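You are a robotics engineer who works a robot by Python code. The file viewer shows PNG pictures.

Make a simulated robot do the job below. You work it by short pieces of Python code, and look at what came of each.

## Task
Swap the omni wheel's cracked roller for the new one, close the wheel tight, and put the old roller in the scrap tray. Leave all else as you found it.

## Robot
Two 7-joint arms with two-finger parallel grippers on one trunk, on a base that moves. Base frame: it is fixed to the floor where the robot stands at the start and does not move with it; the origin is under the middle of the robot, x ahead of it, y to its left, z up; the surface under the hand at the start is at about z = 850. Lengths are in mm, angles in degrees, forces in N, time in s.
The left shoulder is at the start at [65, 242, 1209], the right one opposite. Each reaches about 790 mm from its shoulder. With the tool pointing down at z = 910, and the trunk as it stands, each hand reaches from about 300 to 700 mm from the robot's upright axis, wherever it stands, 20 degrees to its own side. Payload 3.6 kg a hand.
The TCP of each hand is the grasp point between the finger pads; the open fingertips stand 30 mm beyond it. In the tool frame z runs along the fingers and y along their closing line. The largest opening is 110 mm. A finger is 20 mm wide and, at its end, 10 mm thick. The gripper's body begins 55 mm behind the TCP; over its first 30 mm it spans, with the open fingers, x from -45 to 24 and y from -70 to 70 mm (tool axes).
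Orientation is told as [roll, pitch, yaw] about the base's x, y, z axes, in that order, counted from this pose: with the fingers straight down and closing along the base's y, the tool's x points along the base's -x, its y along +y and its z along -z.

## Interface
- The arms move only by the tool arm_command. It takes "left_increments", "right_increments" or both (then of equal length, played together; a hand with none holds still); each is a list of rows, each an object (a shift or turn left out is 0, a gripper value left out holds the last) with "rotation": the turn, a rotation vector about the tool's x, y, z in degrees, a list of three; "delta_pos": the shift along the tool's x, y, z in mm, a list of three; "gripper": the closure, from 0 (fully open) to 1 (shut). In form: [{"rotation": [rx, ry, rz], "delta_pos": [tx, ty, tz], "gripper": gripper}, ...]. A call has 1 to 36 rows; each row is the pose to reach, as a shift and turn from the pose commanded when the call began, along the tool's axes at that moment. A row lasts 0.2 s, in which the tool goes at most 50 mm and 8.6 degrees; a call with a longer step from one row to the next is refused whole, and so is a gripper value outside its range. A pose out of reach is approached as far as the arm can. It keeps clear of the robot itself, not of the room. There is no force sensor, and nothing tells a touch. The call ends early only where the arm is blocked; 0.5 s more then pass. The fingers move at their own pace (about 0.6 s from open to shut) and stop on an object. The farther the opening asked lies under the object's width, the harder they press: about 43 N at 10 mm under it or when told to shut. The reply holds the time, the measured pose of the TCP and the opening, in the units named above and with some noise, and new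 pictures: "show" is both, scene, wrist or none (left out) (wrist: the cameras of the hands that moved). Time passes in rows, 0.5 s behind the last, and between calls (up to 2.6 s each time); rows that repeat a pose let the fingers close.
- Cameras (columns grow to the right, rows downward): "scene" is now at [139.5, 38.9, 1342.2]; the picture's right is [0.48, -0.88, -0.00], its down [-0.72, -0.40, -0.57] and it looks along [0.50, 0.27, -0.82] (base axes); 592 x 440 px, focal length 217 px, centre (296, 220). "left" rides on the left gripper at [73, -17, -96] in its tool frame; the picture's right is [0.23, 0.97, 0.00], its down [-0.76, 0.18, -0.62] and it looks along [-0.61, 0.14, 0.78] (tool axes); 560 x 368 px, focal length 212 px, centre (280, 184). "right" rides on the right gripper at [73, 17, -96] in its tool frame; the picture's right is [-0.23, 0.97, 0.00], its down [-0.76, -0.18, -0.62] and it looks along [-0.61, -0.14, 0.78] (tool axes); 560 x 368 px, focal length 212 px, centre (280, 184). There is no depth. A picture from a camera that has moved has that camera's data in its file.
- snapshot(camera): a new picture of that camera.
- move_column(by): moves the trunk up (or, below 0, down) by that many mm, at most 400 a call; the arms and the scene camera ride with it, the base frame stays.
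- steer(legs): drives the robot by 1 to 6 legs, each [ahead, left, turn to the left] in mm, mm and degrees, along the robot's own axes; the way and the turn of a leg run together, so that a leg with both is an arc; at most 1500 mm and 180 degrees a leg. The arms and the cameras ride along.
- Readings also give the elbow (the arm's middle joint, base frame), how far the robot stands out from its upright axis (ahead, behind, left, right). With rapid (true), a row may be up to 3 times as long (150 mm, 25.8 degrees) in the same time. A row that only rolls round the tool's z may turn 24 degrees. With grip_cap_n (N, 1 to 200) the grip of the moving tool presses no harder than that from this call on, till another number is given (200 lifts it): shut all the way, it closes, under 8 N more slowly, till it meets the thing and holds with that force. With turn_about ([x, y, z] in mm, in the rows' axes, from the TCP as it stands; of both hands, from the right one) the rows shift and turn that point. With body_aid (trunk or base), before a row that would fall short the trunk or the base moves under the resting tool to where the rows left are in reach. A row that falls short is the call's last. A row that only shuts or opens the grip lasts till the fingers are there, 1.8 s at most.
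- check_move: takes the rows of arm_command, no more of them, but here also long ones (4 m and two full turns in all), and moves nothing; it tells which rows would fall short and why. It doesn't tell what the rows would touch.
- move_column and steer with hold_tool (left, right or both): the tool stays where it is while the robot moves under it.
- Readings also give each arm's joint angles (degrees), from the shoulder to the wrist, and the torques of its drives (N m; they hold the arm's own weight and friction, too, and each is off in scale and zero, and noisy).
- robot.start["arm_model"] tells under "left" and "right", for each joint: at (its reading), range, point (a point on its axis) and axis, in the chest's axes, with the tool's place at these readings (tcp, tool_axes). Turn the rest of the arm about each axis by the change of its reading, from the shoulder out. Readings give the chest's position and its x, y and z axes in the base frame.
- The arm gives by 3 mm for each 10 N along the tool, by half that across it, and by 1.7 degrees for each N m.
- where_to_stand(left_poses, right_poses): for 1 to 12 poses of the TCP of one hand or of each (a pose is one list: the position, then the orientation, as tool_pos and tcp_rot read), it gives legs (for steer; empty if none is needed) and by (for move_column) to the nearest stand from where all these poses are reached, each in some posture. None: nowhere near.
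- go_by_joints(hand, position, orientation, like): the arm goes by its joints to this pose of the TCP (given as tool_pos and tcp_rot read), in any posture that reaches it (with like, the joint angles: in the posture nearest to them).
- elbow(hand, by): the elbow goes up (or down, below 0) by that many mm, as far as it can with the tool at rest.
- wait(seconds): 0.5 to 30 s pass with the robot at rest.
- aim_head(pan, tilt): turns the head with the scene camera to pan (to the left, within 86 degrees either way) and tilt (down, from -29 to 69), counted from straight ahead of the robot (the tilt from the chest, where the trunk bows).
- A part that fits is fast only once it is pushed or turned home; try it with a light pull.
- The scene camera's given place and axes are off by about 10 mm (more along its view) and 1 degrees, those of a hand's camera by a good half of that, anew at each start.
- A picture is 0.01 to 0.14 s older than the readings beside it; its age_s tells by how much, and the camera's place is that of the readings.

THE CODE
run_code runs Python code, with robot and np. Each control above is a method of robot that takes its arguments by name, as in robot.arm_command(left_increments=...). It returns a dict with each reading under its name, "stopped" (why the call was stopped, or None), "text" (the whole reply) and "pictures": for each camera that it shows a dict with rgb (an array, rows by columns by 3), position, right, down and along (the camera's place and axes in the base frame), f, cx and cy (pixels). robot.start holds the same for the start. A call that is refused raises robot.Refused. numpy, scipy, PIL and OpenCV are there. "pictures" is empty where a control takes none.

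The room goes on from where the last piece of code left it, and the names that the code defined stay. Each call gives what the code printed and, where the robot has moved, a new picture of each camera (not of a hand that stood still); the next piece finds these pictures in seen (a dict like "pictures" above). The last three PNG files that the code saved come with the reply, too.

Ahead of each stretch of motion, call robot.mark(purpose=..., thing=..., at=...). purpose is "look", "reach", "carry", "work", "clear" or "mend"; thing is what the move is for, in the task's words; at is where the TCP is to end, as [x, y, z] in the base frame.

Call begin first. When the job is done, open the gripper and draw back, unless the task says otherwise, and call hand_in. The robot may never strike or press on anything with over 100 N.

Request:
begin()

```text
The code runs in /workdir/runs/start0.
time: 0.0
left_tool_pos: [321.2, 471.9, 1099.7]
left_tcp_rot: [-0.1, 0.0, 0.0]
left_grip_width: 110.1
left_joint angles: [96.4, -13.2, 73.3, 119.7, -49.3, -132.2, -59.0]
left_joint torques: [9.19, 0.44, -6.62, -0.32, -0.02, -0.04, 0.1]
left_elbow: [373.9, 196.2, 1214.0]
right_tool_pos: [285.5, 14.9, 1079.2]
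right_tcp_rot: [0.0, 0.0, 0.0]
right_grip_width: 109.9
right_joint angles: [107.0, 8.8, -85.6, 122.0, -113.8, 109.2, -101.6]
right_joint torques: [11.2, 0.41, 5.48, -1.83, -0.07, 0.09, 0.1]
right_elbow: [372.6, -260.6, 1261.8]
trunk travel left (down, up): [-325.0, 438.0]
robot x, y, heading: [2.3, -0.2, 0.1]
stands out: [442.0, 270.0, 541.0, 325.0]
chest position: [45.6, 0.1, 1212.7]
chest axes: [[0.992, 0.0, -0.1264], [0.0, 1.0, -0.0001], [0.1264, 0.0001, 0.992]]
head pan, tilt: [28.8, 55.4]
at 0 s; pictures: scene, right, left
```

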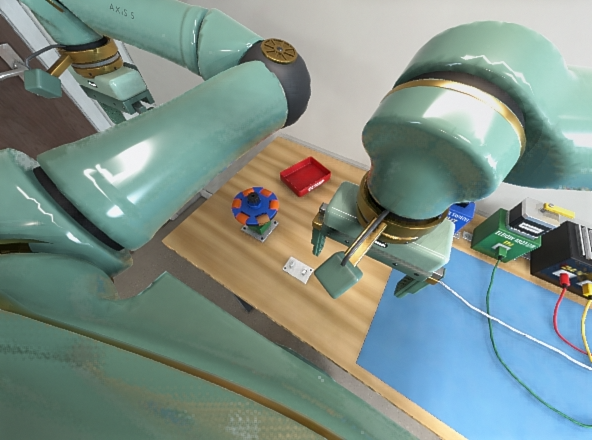

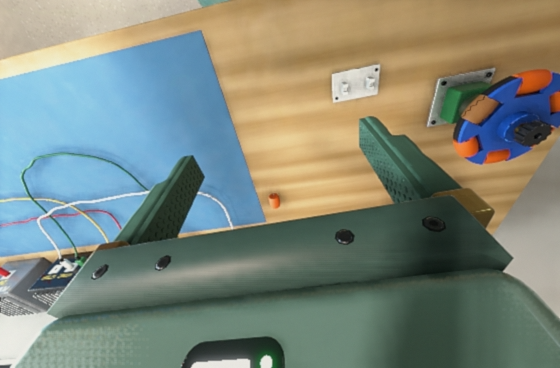

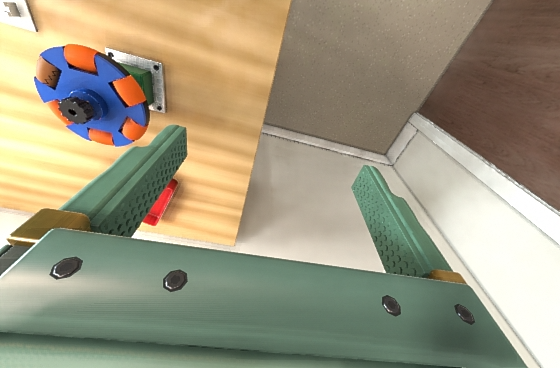

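```python
from PIL import Image
import numpy as np, json
S=robot.start
print(S.keys())
for k,v in S['pictures'].items():
    print(k,{a:b for a,b in v.items() if a!='rgb'})
print(json.dumps(S['arm_model']))
def crop(p,box,s,name):
    im=Image.fromarray(p['rgb']).crop(box); im=im.resize((im.width*s,im.height*s),Image.BICUBIC); im.save(name)
crop(S['pictures']['scene'],(200,130,360,300),6,'a.png')
crop(S['pictures']['left'],(0,0,200,170),6,'b.png')
crop(S['pictures']['right'],(250,30,560,230),4,'c.png')
```

```text
dict_keys(['stopped', 'text', 'time', 'left_tool_pos', 'left_tcp_rot', 'left_grip_width', 'left_joint angles', 'left_joint torques', 'left_elbow', 'right_tool_pos', 'right_tcp_rot', 'right_grip_width', 'right_joint angles', 'right_joint torques', 'right_elbow', 'trunk travel left (down, up)', 'robot x, y, heading', 'stands out', 'chest position', 'chest axes', 'head pan, tilt', 'pictures', 'arm_model'])
scene {'position': array([ 139.5,   38.9, 1342.2]), 'right': array([ 4.823e-01, -8.760e-01, -1.000e-04]), 'down': array([-0.7214, -0.3971, -0.5674]), 'along': array([ 0.497 ,  0.2738, -0.8235]), 'f': 217.4, 'cx': 296.0, 'cy': 220.0, 'age_s': 0.025}
right {'position': array([ 211.2,   30.9, 1174. ]), 'right': array([2.286e-01, 9.735e-01, 8.000e-04]), 'down': array([ 0.7615, -0.1793,  0.6228]), 'along': array([ 0.6065, -0.1417, -0.7823]), 'f': 212.5, 'cx': 280.0, 'cy': 184.0, 'age_s': 0.029}
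left {'position': array([ 248.4,  454.4, 1194.7]), 'right': array([-0.2276,  0.9737,  0.0015]), 'down': array([0.7619, 0.1772, 0.623 ]), 'along': array([ 0.6063,  0.1429, -0.7823]), 'f': 212.5, 'cx': 280.0, 'cy': 184.0, 'age_s': 0.025}
{"left": {"at": [96.45, -13.19, 73.3, 119.75, -49.25, -132.16, -59.0], "range": [[-66.0, 170.0], [-23.0, 147.0], [-147.0, 147.0], [2.0, 144.0], [-164.0, 164.0], [-164.0, 164.0], [-172.0, 172.0]], "point": [[19.4, 173.5, 0.2], [19.4, 241.6, 0.2], [109.9, 220.2, 10.5], [326.6, 197.5, 43.5], [324.3, 290.3, 70.6], [261.7, 471.1, 112.7], [268.7, 471.1, 58.1]], "axis": [[0.0, -1.0, -0.0001], [-0.1128, -0.0001, 0.9936], [-0.9674, 0.2283, -0.1098], [-0.1732, -0.2798, 0.9443], [0.3195, -0.9229, -0.2149], [0.6731, -0.4462, 0.5898], [-0.1264, -0.0005, 0.992]], "slides": [false, false, false, false, false, false, false], "tcp": [285.7, 471.1, -75.8], "tool_axes": [[-0.992, 0.0, -0.1264], [-0.0001, 1.0, 0.0005], [0.1264, 0.0005, -0.992]]}, "right": {"at": [107.02, 8.84, -85.62, 121.96, -113.8, 109.2, -101.62], "range": [[-66.0, 170.0], [-23.0, 147.0], [-147.0, 147.0], [2.0, 144.0], [-164.0, 164.0], [-164.0, 164.0], [-172.0, 172.0]], "point": [[19.4, -173.8, 0.2], [19.4, -241.8, 0.2], [107.8, -256.2, 27.3], [317.7, -261.1, 94.0], [306.6, -165.2, 98.1], [229.3, 14.5, 87.7], [236.2, 14.5, 33.1]], "axis": [[0.0, -1.0, -0.0001], [0.2932, 0.0001, -0.9561], [0.9447, -0.1538, 0.2897], [-0.3035, -0.0755, 0.9498], [-0.3948, 0.9172, -0.0532], [-0.7784, 0.1753, -0.6027], [0.1257, 0.0005, -0.9921]], "slides": [false, false, false, false, false, false, false], "tcp": [253.2, 14.6, -100.8], "tool_axes": [[-0.9921, 0.0007, -0.1257], [0.0006, 1.0, 0.0006], [0.1257, 0.0005, -0.9921]]}}
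at 0 s; pictures: a.png, b.png, c.png
```

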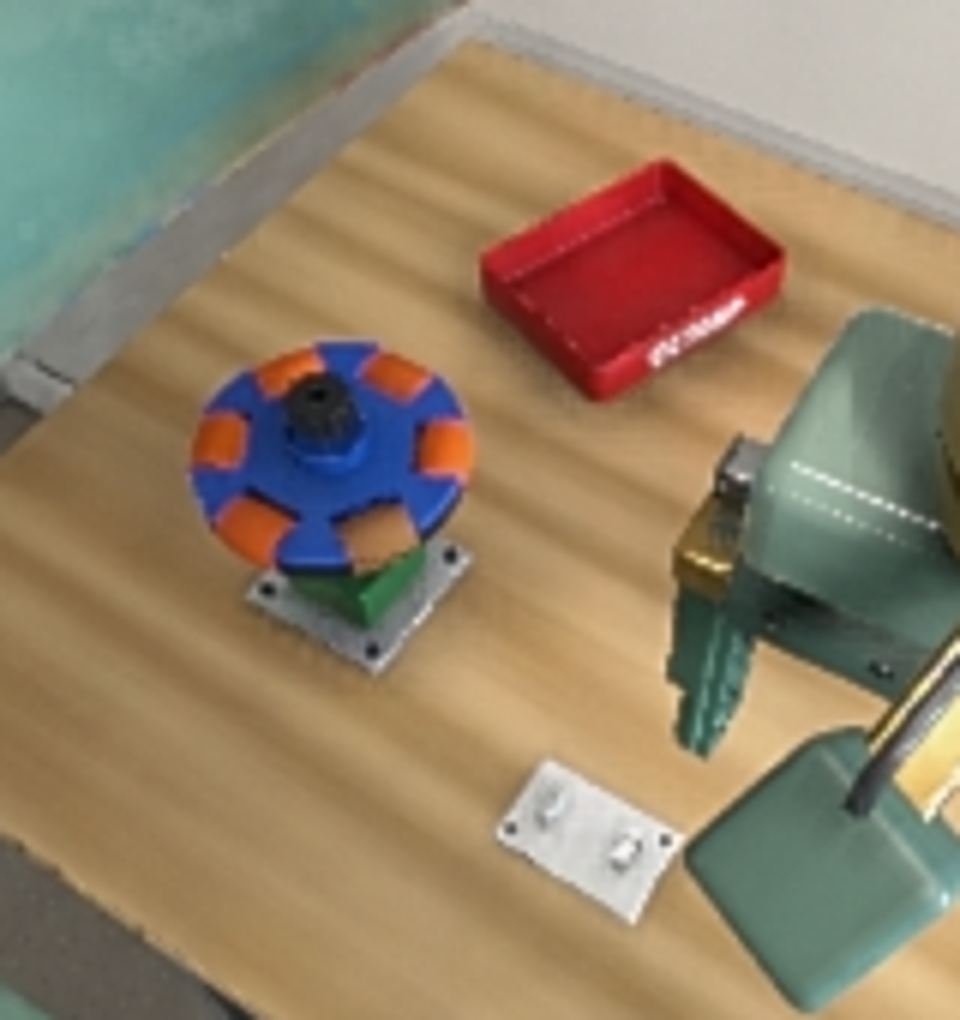

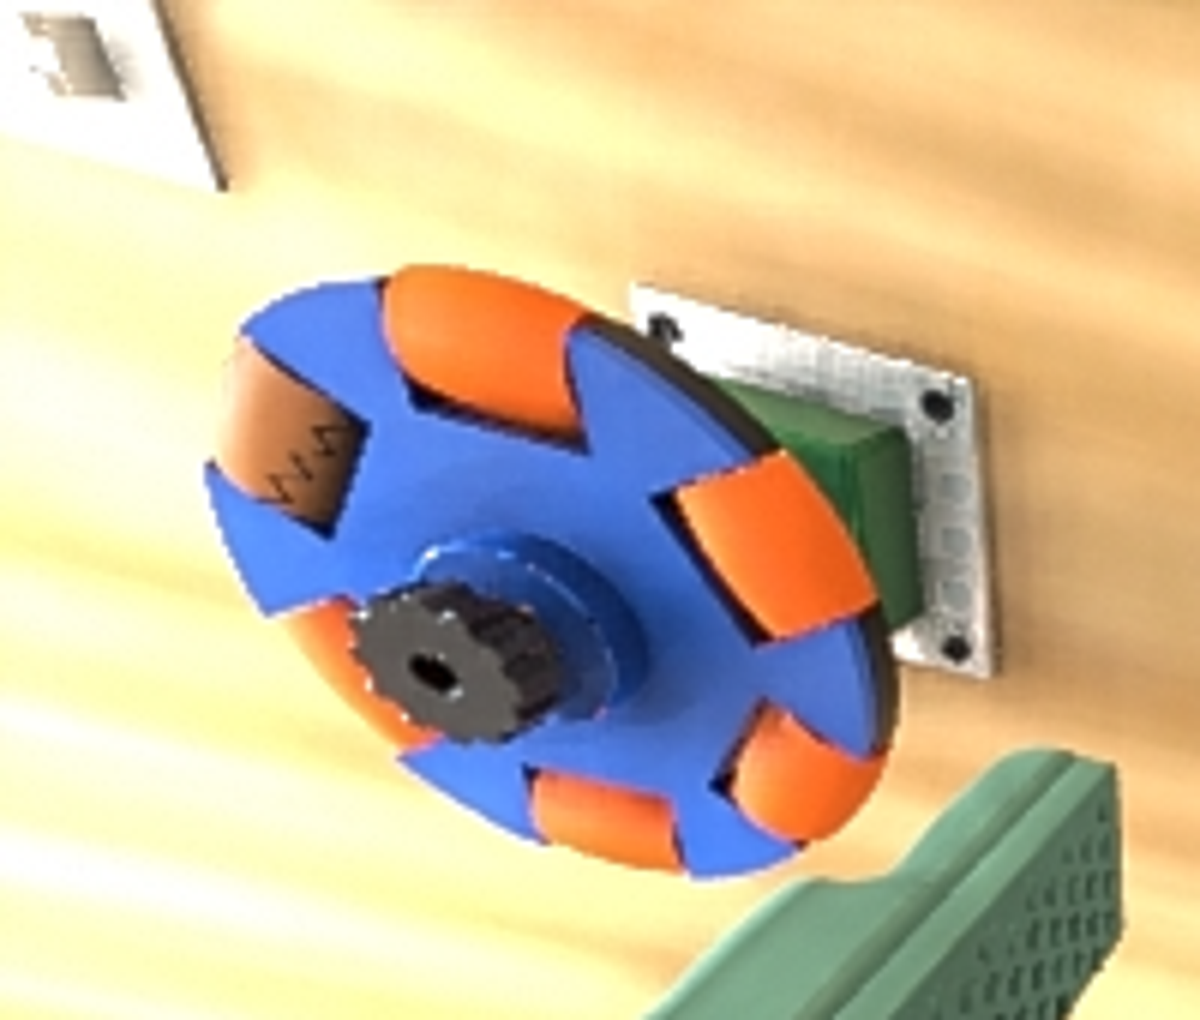

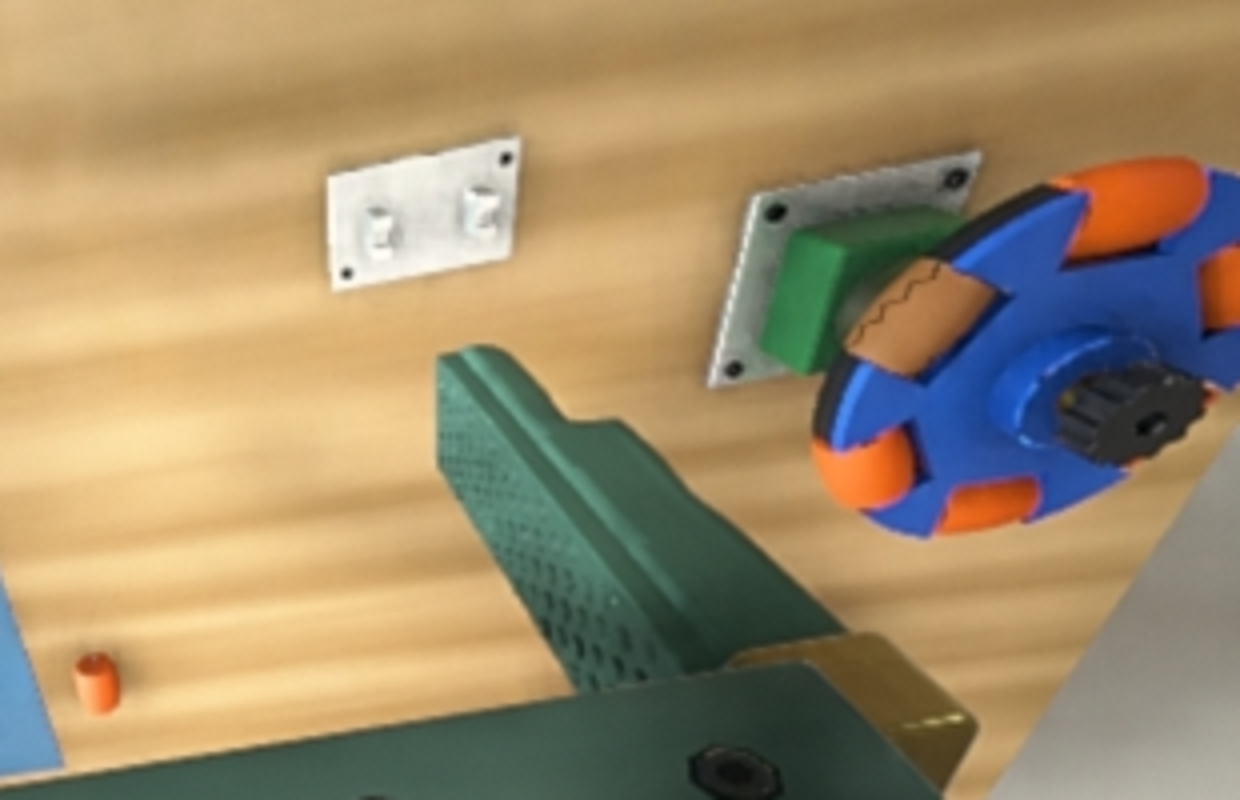

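```python
import cv2
from scipy.spatial.transform import Rotation as Rot
np.set_printoptions(precision=1,suppress=True)
def ray(p,u,v):
    d=p['right']*(u-p['cx'])/p['f']+p['down']*(v-p['cy'])/p['f']+p['along']
    return np.array(p['position'],float),d/np.linalg.norm(d)
def tri(*obs):
    A=np.zeros((3,3));b=np.zeros(3);rs=[]
    for p,u,v in obs:
        o,d=ray(p,u,v);M=np.eye(3)-np.outer(d,d);A+=M;b+=M@o;rs.append((o,M))
    x=np.linalg.solve(A,b)
    return x,[round(float(np.linalg.norm(M@(x-o))),1) for o,M in rs]
def onz(p,u,v,z):
    o,d=ray(p,u,v);return o+d*(z-o[2])/d[2]
def proj(p,X):
    d=np.array(X,float)-p['position'];z=d@p['along']
    return np.stack([p['cx']+p['f']*(d@p['right'])/z,p['cy']+p['f']*(d@p['down'])/z],-1)
P0=S['pictures'];sc,L,R=P0['scene'],P0['left'],P0['right']
def c(box,s,u,v): return (box[0]+(u+.5)/s-.5, box[1]+(v+.5)/s-.5)
A=lambda u,v:(sc,)+c((200,130),6,u,v)
B=lambda u,v:(L,)+c((0,0),6,u,v)
C=lambda u,v:(R,)+c((250,30),4,u,v)
print('nut top',tri(A(318,395),B(432,672),C(1152,427)))
print('nut top LR',tri(B(432,672),C(1152,427)))
print('screw near right',tri(A(372,651),B(662,328),C(776,212)))
print('screw near left',tri(A(267,590),B(937,404),C(955,178)))
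print('screw far right',tri(A(450,555),C(735,370)))
print('crk',tri(A(378,535),B(290,430),C(920,315)))
print('white scr',tri(A(511,829),C(506,158)),tri(A(666,840),C(347,273)))
print('posts',tri(A(549,800),C(480,208)),tri(A(625,850),C(380,230)))
for z in (850,860): print('new',onz(*C(98,682),z))
print('tray',[onz(*A(u,v),875) for u,v in [(482,262),(665,160),(785,252),(597,372)]])
for cam in ['scene','left','right']:
    ims=[robot.snapshot(camera=cam) for i in range(1)]
    print(ims[0].keys())
crop(R,(250,180,300,220),20,'a.png')
crop(R,(320,50,400,110),14,'b.png')
crop(sc,(380,150,592,330),5,'c.png')
```

```text
nut top (array([368.4, 268.8, 978.9]), [5.3, 3.4, 6.5])
nut top LR (array([369.2, 264.9, 976. ]), [3.8, 3.8])
screw near right (array([338.4, 241.8, 858.7]), [7.2, 3.5, 7.6])
screw near left (array([341.4, 299.6, 857.5]), [7.3, 3.0, 7.6])
screw far right (array([434.2, 277.6, 786.7]), [1.7, 1.7])
crk (array([344.4, 230.9, 944.9]), [6.2, 5.0, 8.3])
white scr (array([321.4, 174. , 778. ]), [5.1, 5.1]) (array([374.1, 117.6, 717.1]), [5.2, 5.2])
posts (array([340.5, 165.1, 777.6]), [6.8, 6.8]) (array([342.3, 125.3, 764.4]), [5.6, 5.6])
new [501.2 -49.4 850. ]
new [492.3 -46.9 860. ]
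tray [array([550.1, 321.3, 875. ]), array([666. , 275.1, 875. ]), array([631.4, 188.7, 875. ]), array([512.4, 234.2, 875. ])]
dict_keys(['stopped', 'text', 'taken', 'pictures'])
dict_keys(['stopped', 'text', 'taken', 'pictures'])
dict_keys(['stopped', 'text', 'taken', 'pictures'])
at 0 s; pictures: a.png, b.png, c.png
```

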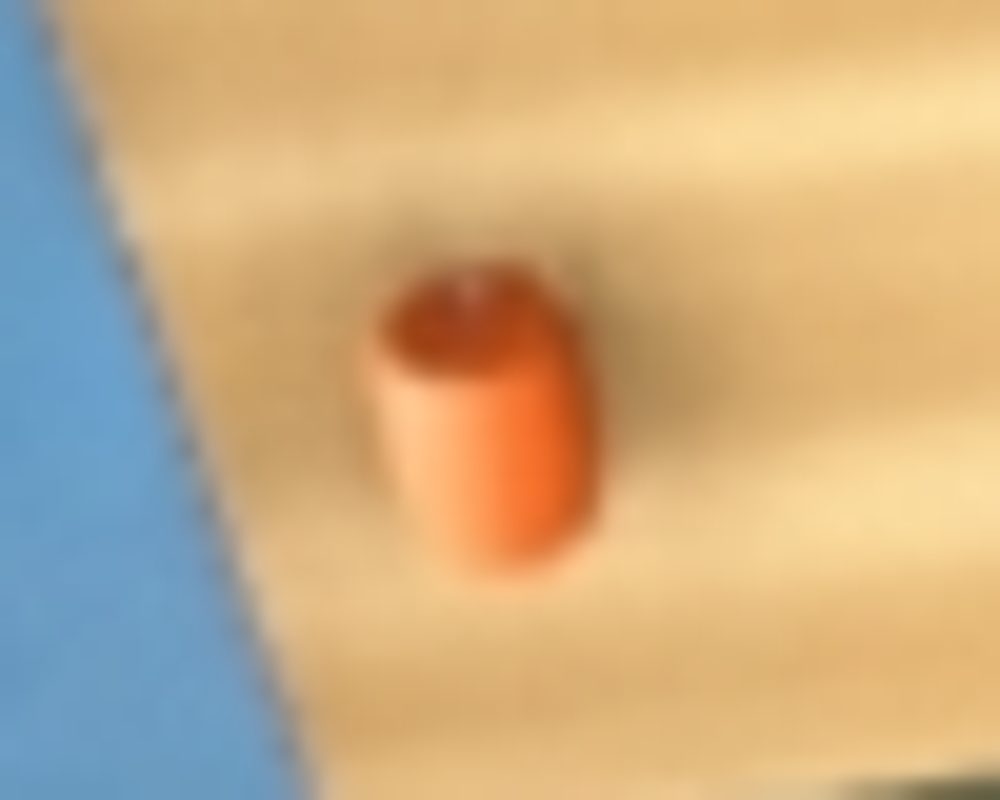

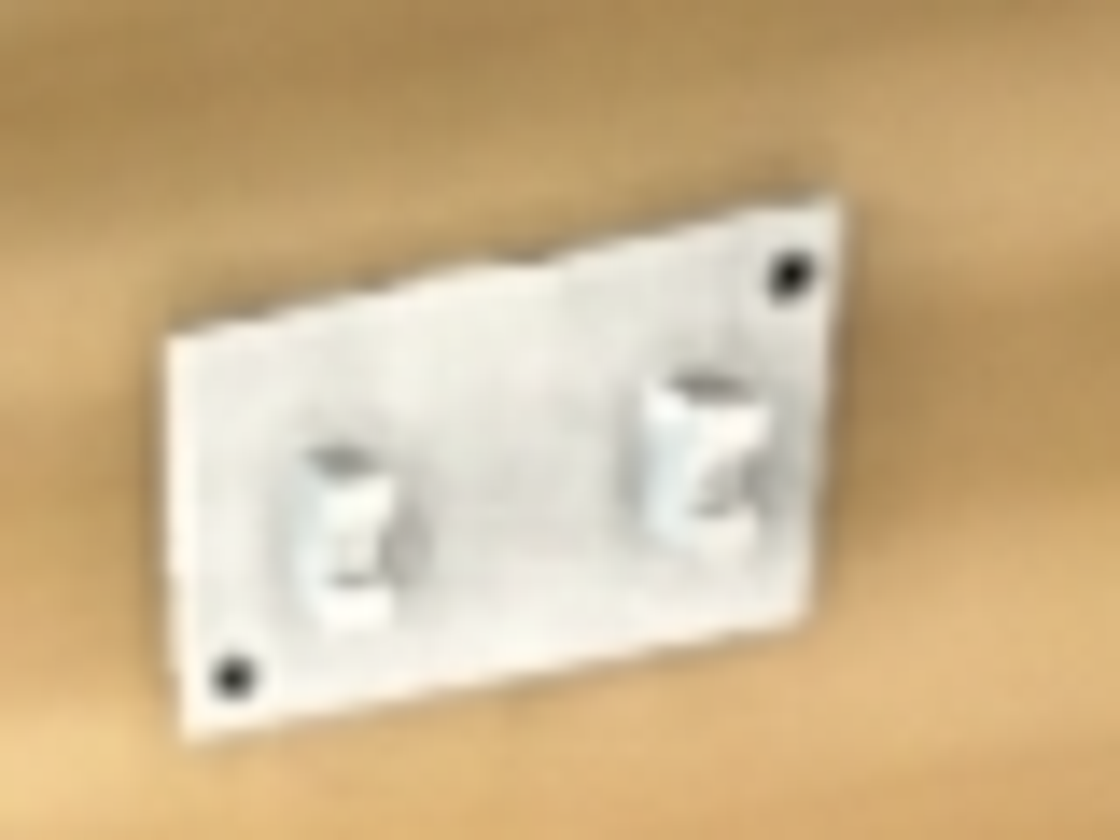

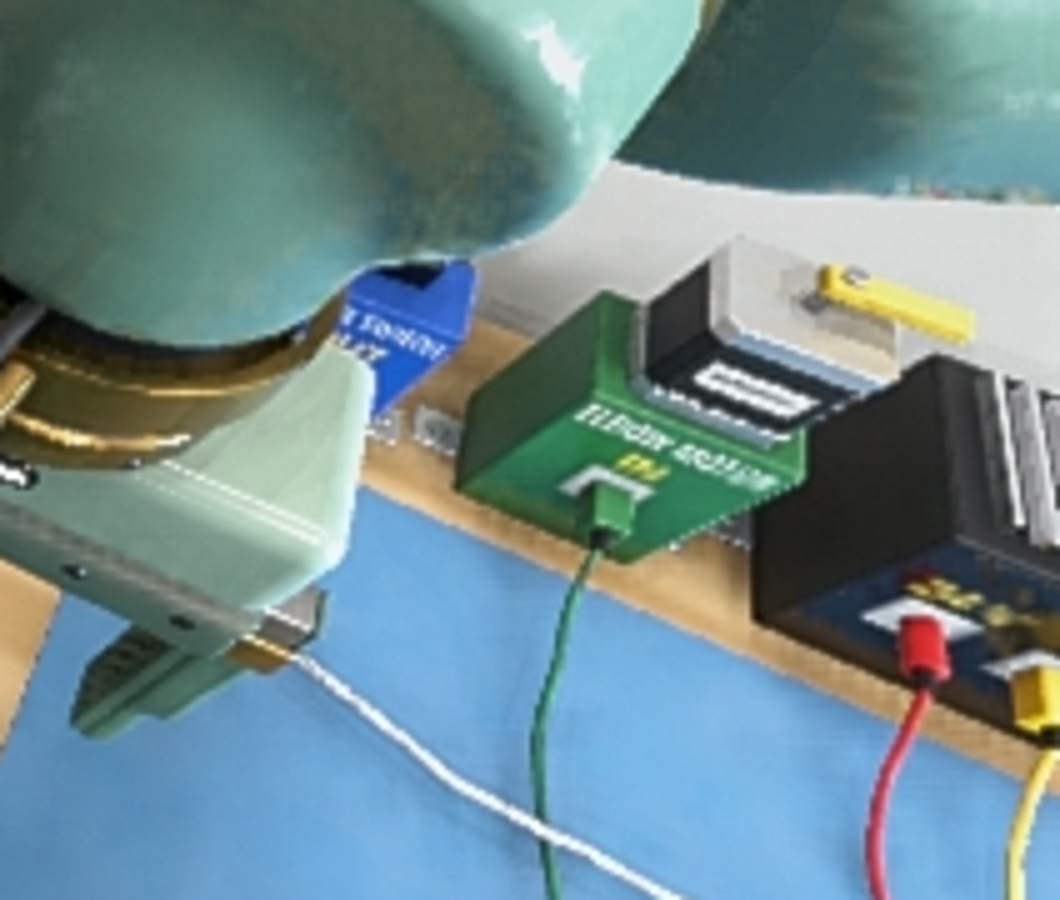

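```python
def snap(cam,n=6):
    ps=[robot.snapshot(camera=cam)['pictures'][cam] for i in range(n)]
    p=dict(ps[0]); p['rgb']=np.mean([q['rgb'].astype(float) for q in ps],0).round().astype(np.uint8)
    for k in ('position','right','down','along'): p[k]=np.mean([q[k] for q in ps],0)
    p['spread']=np.std([q['position'] for q in ps],0)
    return p
L0=snap('left');R0=snap('right');S0=snap('scene')
for p in (L0,R0,S0): print(p['position'],p['spread'],p['right']*100,p['down']*100,p['along']*100)
R00=np.diag([-1.,1,-1])
def rpy2R(rpy): return Rot.from_euler('xyz',rpy,degrees=True).as_matrix()@R00
def R2rpy(R): return Rot.from_matrix(R@R00.T).as_euler('xyz',degrees=True)
from PIL import ImageDraw
def show(p,box,s,name,pts=(),lines=(),grid=0,gain=None):
    rgb=p['rgb']
    if gain: rgb=(255*(rgb/255.)**gain).astype(np.uint8)
    im=Image.fromarray(rgb).crop(box); im=im.resize((im.width*s,im.height*s),Image.BICUBIC)
    d=ImageDraw.Draw(im)
    T=lambda u,v:((u-box[0]+.5)*s-.5,(v-box[1]+.5)*s-.5)
    if grid:
        for u in range((box[0]//grid+1)*grid,box[2],grid):
            x,_=T(u,0); d.line([x,0,x,8],fill=(255,0,255)); d.text((x+2,8),str(u),fill=(255,0,255))
        for v in range((box[1]//grid+1)*grid,box[3],grid):
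            _,y=T(0,v); d.line([0,y,8,y],fill=(255,0,255)); d.text((10,y-5),str(v),fill=(255,0,255))
    for q in pts:
        x,y=T(*q); d.ellipse([x-3,y-3,x+3,y+3],outline=(255,0,255))
    for l in lines:
        d.line([T(*q) for q in l],fill=(0,255,255),width=1)
    im.save(name)
def fingers(h,p,r):
    Rm=rpy2R(r[h+'_tcp_rot']);t=np.array(r[h+'_tool_pos']);w=r[h+'_grip_width']/2
    out=[]
    for s in(-1,1):
        out.append(proj(p,np.array([t+Rm@np.array(q) for q in [(10,s*w,-40),(10,s*w,30),(-10,s*w,30),(-10,s*w,-40)]])))
    return out
show(L0,(0,0,560,368),3,'a.png',lines=fingers('left',L0,S),grid=20)
show(R0,(0,0,560,368),3,'b.png',lines=fingers('right',R0,S),grid=20)
show(R0,(420,55,560,175),9,'c.png',grid=10,gain=0.7)
```

```text
[ 248.4  454.4 1194.7] [0. 0. 0.] [-22.8  97.4   0.1] [76.2 17.7 62.3] [ 60.6  14.3 -78.2]
[ 211.2   30.9 1174. ] [0. 0. 0.] [22.9 97.3  0.1] [ 76.1 -17.9  62.3] [ 60.7 -14.2 -78.2]
[ 139.5   38.9 1342.2] [0. 0. 0.] [ 48.2 -87.6  -0. ] [-72.1 -39.7 -56.7] [ 49.7  27.4 -82.3]
at 0 s; pictures: a.png, b.png, c.png
```

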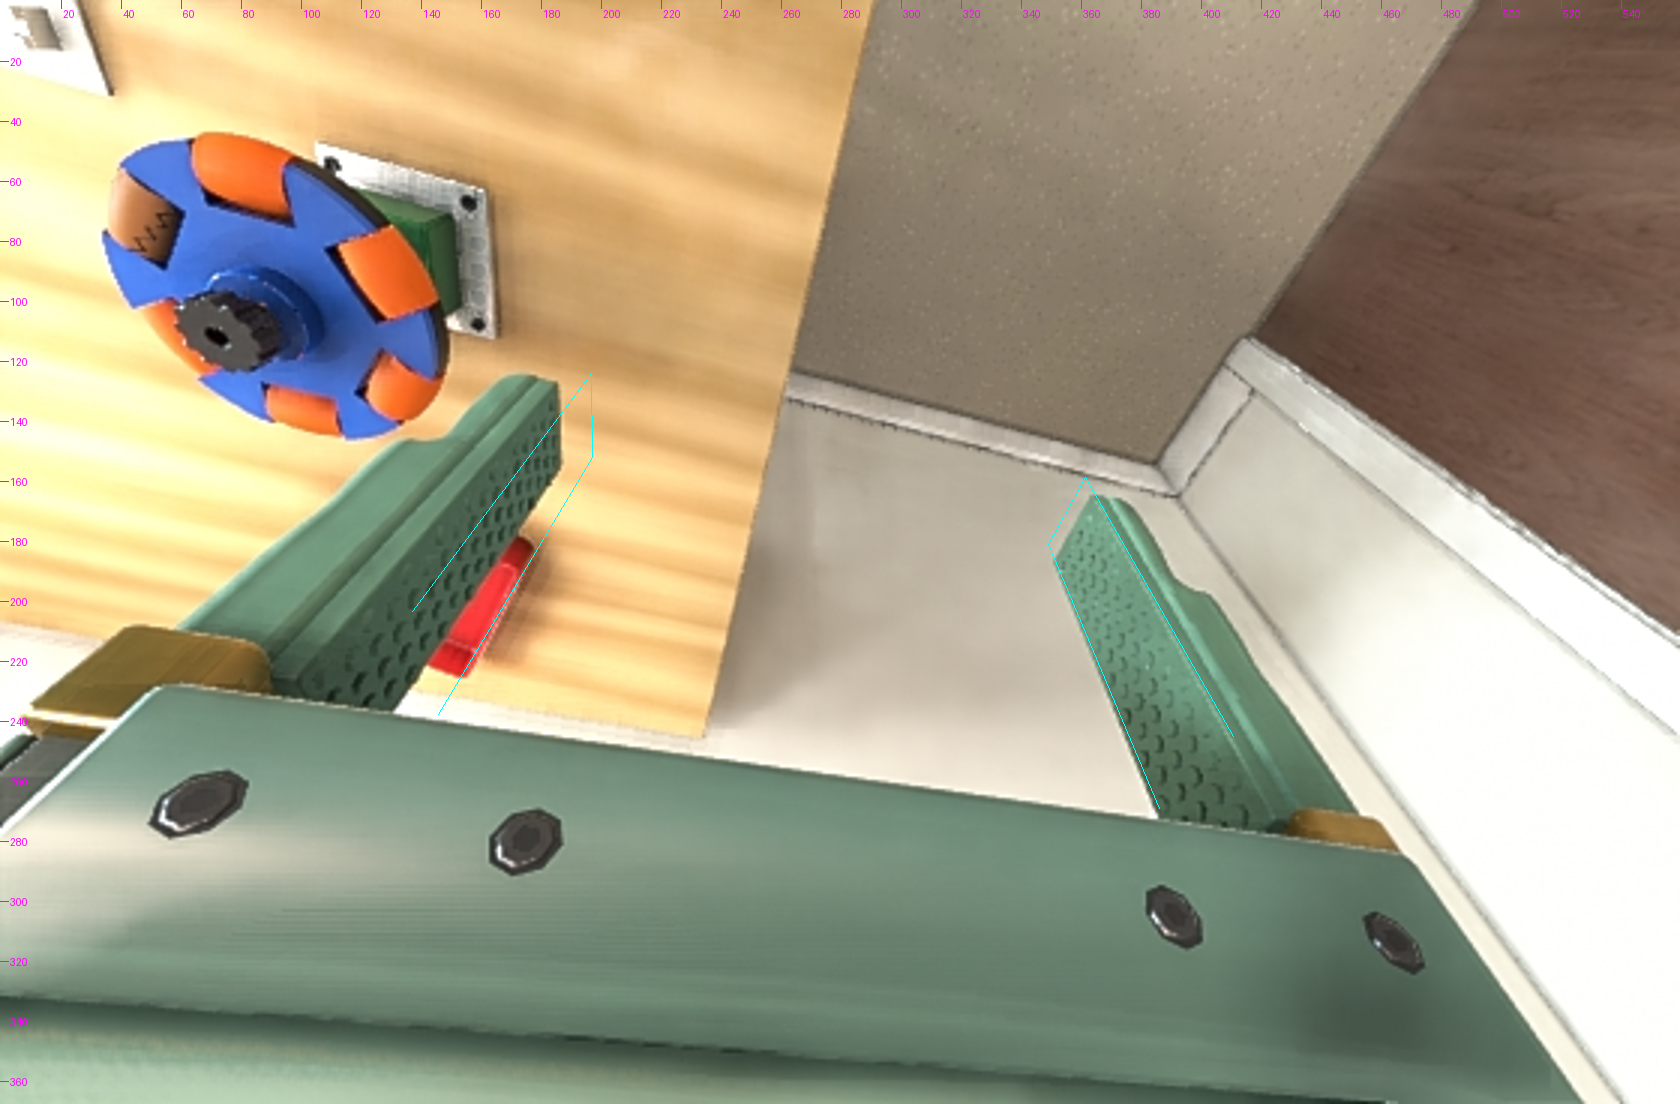

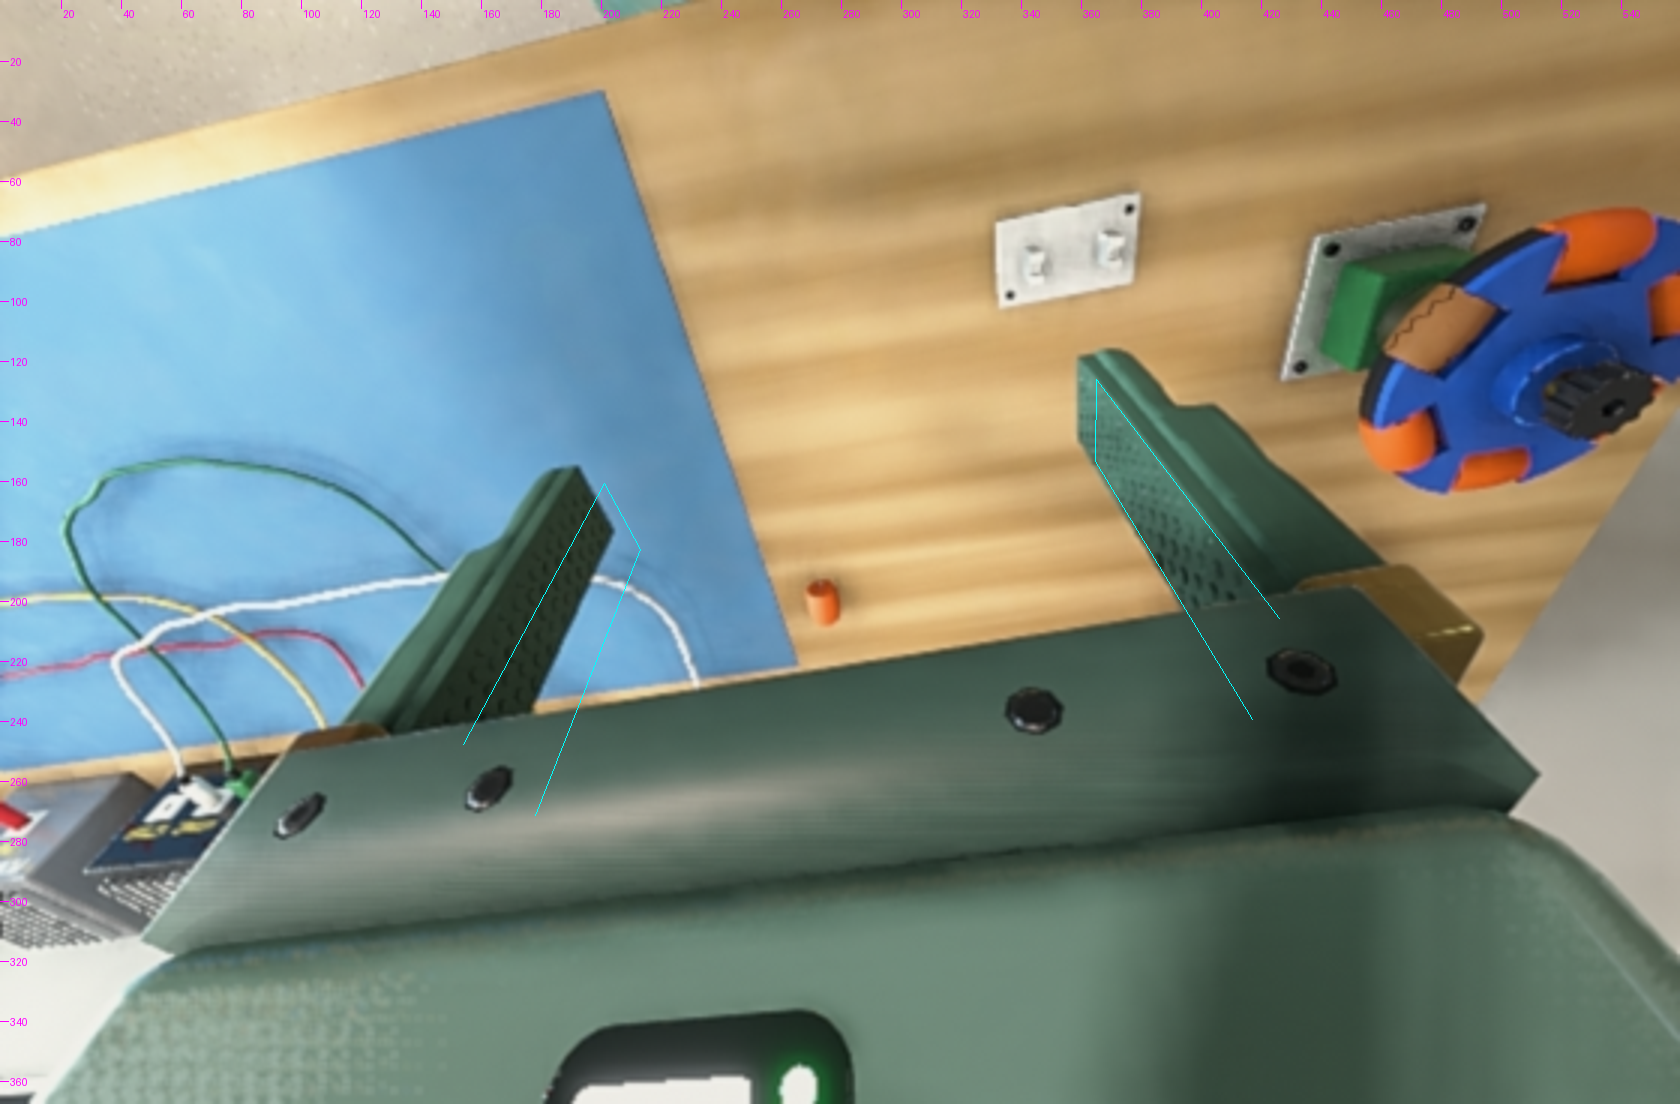

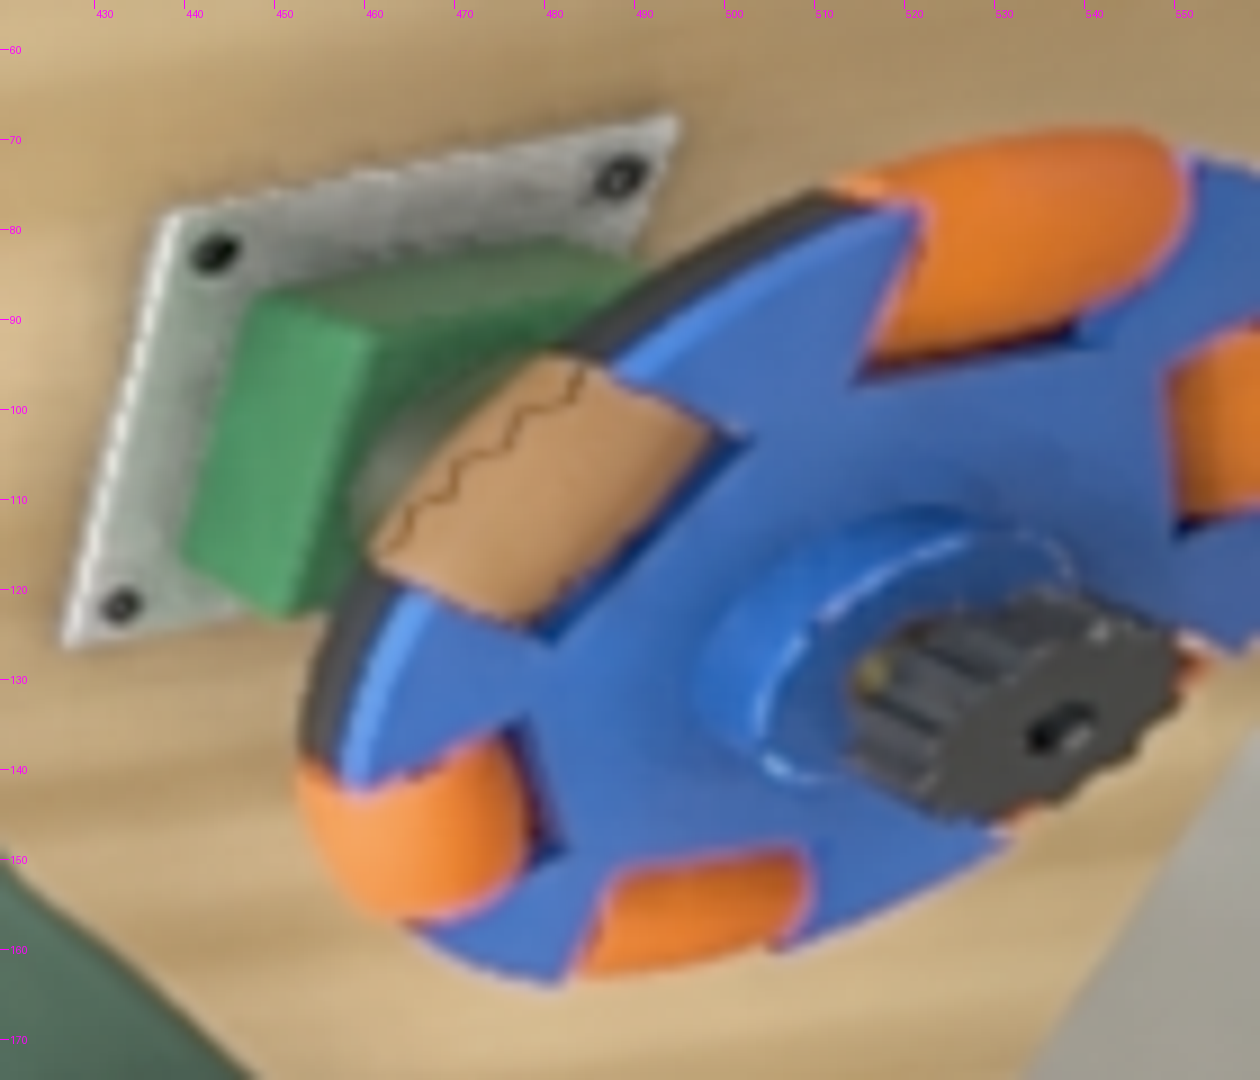

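```python
from scipy.spatial.transform import Slerp
CMD={h:[np.array(S[h+'_tool_pos'],float),rpy2R([0,0,0])] for h in('left','right')}
LAST=dict(S)
def Ry(yaw): return rpy2R([0,0,yaw])
def mkrows(h,poses,grips=None):
    p0,R0_=CMD[h];rows=[]
    for i,(p,Rm) in enumerate(poses):
        r={'delta_pos':[float(x) for x in R0_.T@(np.array(p)-p0)],'rotation':[float(x) for x in Rot.from_matrix(R0_.T@Rm).as_rotvec(degrees=True)]}
        if grips is not None and grips[i] is not None: r['gripper']=float(np.clip(grips[i],0,1))
        rows.append(r)
    return rows
def g(w): return 1-w/110.
def path(h,wps,v=35,w=7,n=None,smooth=True,blend=0):
    """wps: list of (pos,R); returns poses at row spacing, eased, corners rounded by blend (mm)"""
    P=[CMD[h][0]]+[np.array(a,float) for a,b in wps];Rs=[CMD[h][1]]+[b for a,b in wps]
    seg=[max(np.linalg.norm(P[i+1]-P[i])/v,Rot.from_matrix(Rs[i].T@Rs[i+1]).magnitude()*180/np.pi/w,1e-3) for i in range(len(wps))]
    T=np.r_[0,np.cumsum(seg)];sl=Slerp(T,Rot.from_matrix(np.array(Rs)))
    if n is None: n=int(np.ceil(T[-1]))+(2 if smooth else 0)
    if smooth and n>=4:
        vv=np.ones(n);vv[0]=vv[-1]=.3;vv[1]=vv[-2]=.7
    else: vv=np.ones(n)
    ts=np.cumsum(vv)/vv.sum()*T[-1];ts[-1]=T[-1];ts=np.minimum(ts,T[-1])
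    f=lambda t:np.array([np.interp(t,T,np.array(P)[:,k]) for k in range(3)])
    out=[]
    for t in ts:
        b=min(blend/v,t,T[-1]-t)
        out.append((np.mean([f(t+x) for x in np.linspace(-b,b,9)],0),sl(t).as_matrix()))
    return out
def rep(r,hs=('left','right')):
    for h in hs:
        print(h,'pos',r[h+'_tool_pos'],'rot',r[h+'_tcp_rot'],'w',r[h+'_grip_width'],'| cmd',CMD[h][0],R2rpy(CMD[h][1]))
        print('   q',r[h+'_joint angles'],'tq',r[h+'_joint torques'],'elb',r[h+'_elbow'])
    print('t',r['time'],'stopped',r['stopped'],'chest',r['chest position'])
def run(left=None,right=None,gl=None,gr=None,**kw):
    global LAST
    a={};n=max(len(left or []),len(right or []))
    for h,ps,gs in(('left',left,gl),('right',right,gr)):
        if ps:
            if gs is not None and np.isscalar(gs): gs=[gs]*len(ps)
            if gs is not None: gs=list(gs)+[gs[-1]]*(n-len(gs))
            ps=list(ps)+[ps[-1]]*(n-len(ps))
            a[h+'_increments']=mkrows(h,ps,gs)
    r=robot.arm_command(**a,**kw)
    for h,ps in(('left',left),('right',right)):
        if ps: CMD[h]=[np.array(ps[-1][0],float),ps[-1][1]]
    LAST=r;rep(r,[h for h,ps in(('left',left),('right',right)) if ps])
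    if r['stopped']: print(r['text'])
    return r
def chk(h,poses):
    r=robot.check_move(**{h+'_increments':mkrows(h,poses)});print(r['text']);return r
r=chk('left',path('left',[([368,265,1060],Ry(-90))]))
print(r.keys())
r=chk('left',[([368,265,1000],Ry(y)) for y in range(0,-200,-20)])
r=chk('left',[([368,265,1000],Ry(y)) for y in range(0,300,20)])
r=chk('right',[([495,-47,900],Ry(0)),([345,231,1000],Ry(45)),([345,231,970],Ry(60)),([570,240,940],Ry(60))])
```

```text
left hand would fall short: row 11, 12, 13, 14, 15 (row 11: joint 2, 3 at its end (1 is at the shoulder); short by 5.0 mm and 2.0 degrees; another posture of the arm reaches the last pose; with body_aid the robot looks for a place from which the rows are in reach)
dict_keys(['stopped', 'text', 'left hand would fall short', 'pictures'])
left hand would fall short: row 1, 2, 3, 4, 5, 6, 7, 8, 9, 10 (row 1: joint 2, 3 at its end (1 is at the shoulder); short by 60.0 mm and 0.0 degrees; another posture of the arm reaches the last pose; with body_aid the robot looks for a place from which the rows are in reach)
left hand would fall short: row 1, 2, 3, 4, 5, 6, 7, 8, 9, 10, 11, 12, 13, 14, 15 (row 1: joint 2, 3 at its end (1 is at the shoulder); short by 60.0 mm and 0.0 degrees; another posture of the arm reaches the last pose; with body_aid the robot looks for a place from which the rows are in reach)
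right hand would fall short: row 2, 3, 4 (row 2: the arm would meet the other arm; short by 136.0 mm and 19.0 degrees; no clear posture reaches the last pose from here; it does with the base 141.0 mm ahead and 141.0 to the left; with body_aid the robot looks for a place from which the rows are in reach)
at 0 s; pictures: scene
```

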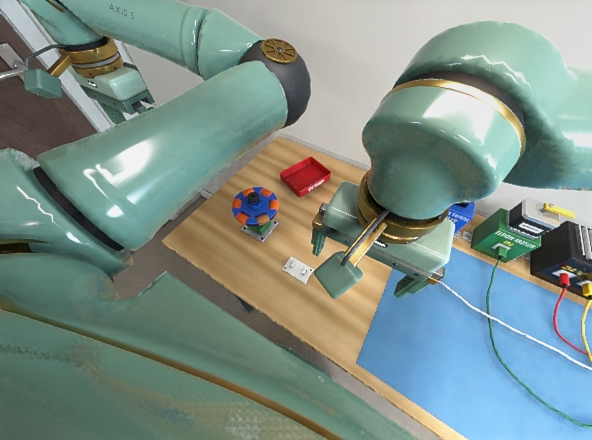

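```python
from scipy.optimize import least_squares
AM=S['arm_model']
def chestT(r=None):
    r=r or LAST
    return np.array(r['chest position'],float),np.array(r['chest axes'],float).T
def fk(h,q,r=None,full=False,ch=None):
    m=AM[h];Rm=np.eye(3);t=np.zeros(3);pts=[]
    for i in range(7):
        a=np.array(m['axis'][i]);a/=np.linalg.norm(a);p=np.array(m['point'][i])
        pts.append(Rm@p+t)
        Ri=Rot.from_rotvec(a*np.radians(q[i]-m['at'][i])).as_matrix()
        t=t+Rm@(p-Ri@p);Rm=Rm@Ri
    cp,cR=ch or chestT(r)
    P=cp+cR@(Rm@np.array(m['tcp'])+t);RR=cR@Rm@np.array(m['tool_axes']).T
    if full: return P,RR,np.array([cp+cR@x for x in pts])
    return P,RR
def ik(h,p,Rm,q0,wq=0.02,ch=None):
    rg=np.array(AM[h]['range']);q0=np.clip(q0,rg[:,0]+1.1,rg[:,1]-1.1)
    def f(q):
        P,RR=fk(h,q,ch=ch)
        return np.r_[P-p,Rot.from_matrix(Rm.T@RR).as_rotvec(degrees=True)*3,wq*(q-q0)]
    s=least_squares(f,q0,bounds=(rg[:,0]+1,rg[:,1]-1))
    return s.x,np.linalg.norm(s.fun[:6])
print(fk('left',S['left_joint angles'],full=True))
rng=np.random.default_rng(0)
for h in('left','right'):
  sols=[]
  for i in range(40):
    rg=np.array(AM[h]['range']);q0=rng.uniform(rg[:,0],rg[:,1])
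    q,e=ik(h,np.array([368,265,1000.]),Ry(0),q0,0.002)
    if e<1: sols.append(q)
  sols.sort(key=lambda q:(np.sign(q[5]),q[2]))
  print(h)
  for q in sols: print(q,fk(h,q,full=True)[2][3])
```

```text
(array([ 319.4,  471.1, 1101.2]), array([[-1.,  0., -0.],
       [ 0.,  1., -0.],
       [ 0., -0., -1.]]), array([[  64.9,  173.6, 1210.4],
       [  64.9,  241.7, 1210.4],
       [ 155.9,  220.3, 1209.1],
       [ 375.1,  197.6, 1214.3],
       [ 376.3,  290.4, 1241.4],
       [ 319.8,  471.2, 1291.2],
       [ 319.7,  471.2, 1236.1]]))
left
[  99.7   65.4  -97.2  130.5  119.9 -103.3   97.5] [ 221.   513.4 1213.6]
[  90.2   65.5  -86.4  130.5  121.1 -109.2  100. ] [ 219.6  513.6 1193.2]
[  82.9   65.1  -78.   130.5  122.3 -113.9  102.2] [ 218.6  512.7 1177.4]
[  73.7   63.9  -67.5  130.5  124.2 -120.4  105.3] [ 217.4  510.  1156.2]
[  67.3   62.5  -60.   130.5  126.  -125.8  108. ] [ 216.6  506.7 1140. ]
[  46.    51.3  -33.1  130.5  146.3 -162.   132.3] [ 213.9  475.2 1063.8]
[-28.7 146.   15.4 130.5 122.3 -45.6  69. ] [ 242.   409.8 1406.8]
[-65.  116.5  65.2 130.5 118.3 -93.6  93.3] [ 223.7  509.1 1248.5]
[  85.9   65.4  -81.5  130.6 -131.2  111.9 -151.7] [ 219.   513.3 1184. ]
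[  64.8   61.7  -57.   130.6 -144.8  128.2 -162.3] [ 216.2  504.9 1133. ]
[ -28.7  146.    15.4  130.6  -81.5   45.6 -134.7] [ 242.   409.8 1406.8]
right
at 0 s; pictures: none, as the robot has not moved
```

```python
print('floor corner',onz(L0,385,155,0),'left skirting',onz(L0,490,3,0),onz(L0,440,75,0),'back skirting',onz(L0,265,123,0))
print('table far-left corner',onz(L0,234,245,850),'left edge',onz(L0,290,1,850))
print('table near-left corner',onz(S0,162,241,850),'near edge',onz(S0,400,405,850),onz(R0,100,30,850))
cp,cR=chestT()
for dy in (180,220,260):
    ch=(cp+[0,dy,0],cR);print('dy',dy)
    q=np.array(S['right_joint angles'])
    for nm,p,yaw in [('nut',[368,265,995],0),('old',[345,231,965],55),('tray',[585,252,890],55),('new',[495,-47,885],0),('lay',[470,130,885],0)]:
        q,e=ik('right',np.array(p,float),Ry(yaw),q,ch=ch);print(nm,q,round(e,1),fk('right',q,full=True,ch=ch)[2][3])
for dy in (0,):
    ch=(cp+[0,dy,0],cR);print('left dy',dy)
    q=np.array([90.2,65.5,-86.4,130.5,121.1,-109.2,100.])
    for nm,p,yaw in [('nut',[368,265,995],0),('old',[345,231,965],-35),('tray',[585,252,890],-35),('new',[495,-47,885],0),('lay',[470,130,885],0)]:
        q,e=ik('left',np.array(p,float),Ry(yaw),q,ch=ch);print(nm,q,round(e,1),fk('left',q,full=True,ch=ch)[2][3])
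r=robot.where_to_stand(right_poses=[[368,265,995,0,0,0],[345,231,965,0,0,55],[585,252,890,0,0,55],[495,-47,885,0,0,0]]);print(r['text'])
show(S0,(100,150,400,440),4,'a.png',grid=20,gain=.7)
```

```text
floor corner [ 785.9 1281.4    0. ] left skirting [   4.6 1323.7    0. ] [ 296.3 1306.6    0. ] back skirting [750.1 483.4   0. ]
table far-left corner [747.5 444.7 850. ] left edge [232.6 463.8 850. ]
table near-left corner [212.4 473.5 850. ] near edge [ 182.4 -143.1  850. ] [ 174.7 -188.6  850. ]
dy 180
nut [  99.2   -1.9  -96.4   95.6 -119.6  100.3 -113.6] 0.0 [ 375.6  -22.6 1217.7]
old [ 101.2    2.7 -103.8  105.8 -116.5   90.4 -159.1] 0.0 [ 377.5  -47.9 1225.5]
tray [ 102.4  -12.7 -132.8   59.3  -90.    54.3 -171. ] 59.4 [ 365.    27.8 1217.6]
new [ 115.3   27.2 -145.4   94.3  -84.8   51.2 -142.6] 0.0 [ 343.2 -189.8 1276. ]
lay [ 111.5    4.1 -136.8   89.3  -83.6   53.9 -123.6] 0.0 [ 373.1  -64.  1266.8]
dy 220
nut [  99.4    5.4  -96.7  103.4 -120.3  100.1 -113. ] 0.0 [ 378.1  -22.4 1218.7]
old [ 101.9    9.8 -104.8  112.7 -117.6   89.7 -159. ] 0.0 [ 376.6  -47.2 1228.6]
tray [ 104.5   -8.  -134.4   65.2  -90.    52.8 -171. ] 55.4 [ 371.    42.  1229.2]
new [ 115.6   33.  -146.    94.1  -86.2   52.4 -147.9] 0.0 [ 329.1 -178.1 1272.7]
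lay [ 112.1   10.6 -137.6   93.7  -87.2   53.5 -124.4] 0.0 [ 370.2  -59.8 1269.5]
dy 260
nut [  99.6   12.7  -97.1  110.2 -120.8   99.9 -113.5] 0.0 [ 375.4  -22.3 1219.9]
old [ 102.6   17.2 -106.   118.8 -118.7   89.2 -160. ] 0.0 [ 370.6  -47.1 1231.3]
tray [ 106.7   -3.4 -136.5   70.5  -90.    50.6 -171. ] 52.8 [ 374.3   56.8 1240.5]
new [ 115.6   38.7 -146.    93.   -87.5   54.2 -154.1] 0.0 [ 313.1 -164.3 1267.3]
lay [ 112.4   17.5 -138.    97.   -91.1   54.1 -126.5] 0.0 [ 363.4  -56.8 1268.9]
left dy 0
nut [  89.4   65.5  -86.5  130.5  120.  -108.5   99.7] 0.0 [ 219.5  513.5 1190.9]
old [  82.2   60.7  -85.7  134.7  113.1 -107.9   73.3] 0.0 [ 237.4  499.6 1166.5]
tray [ 78.2  32.1 -80.5  65.5 106.2 -99.4  28.5] 0.0 [ 330.7  383.3 1123.9]
new [ 81.1  -1.1 -92.1  65.9 106.  -98.3  98.3] 0.0 [ 363.7  206.6 1122.8]
lay [ 80.5  31.5 -92.3  97.  103.8 -97.1  96.6] 0.0 [ 333.8  379.9 1128.3]
legs: [[0.0, 225.0, 0.0], [0.0, 0.0, 15.0]]
by: -100.0
at 0 s; pictures: scene, a.png
```

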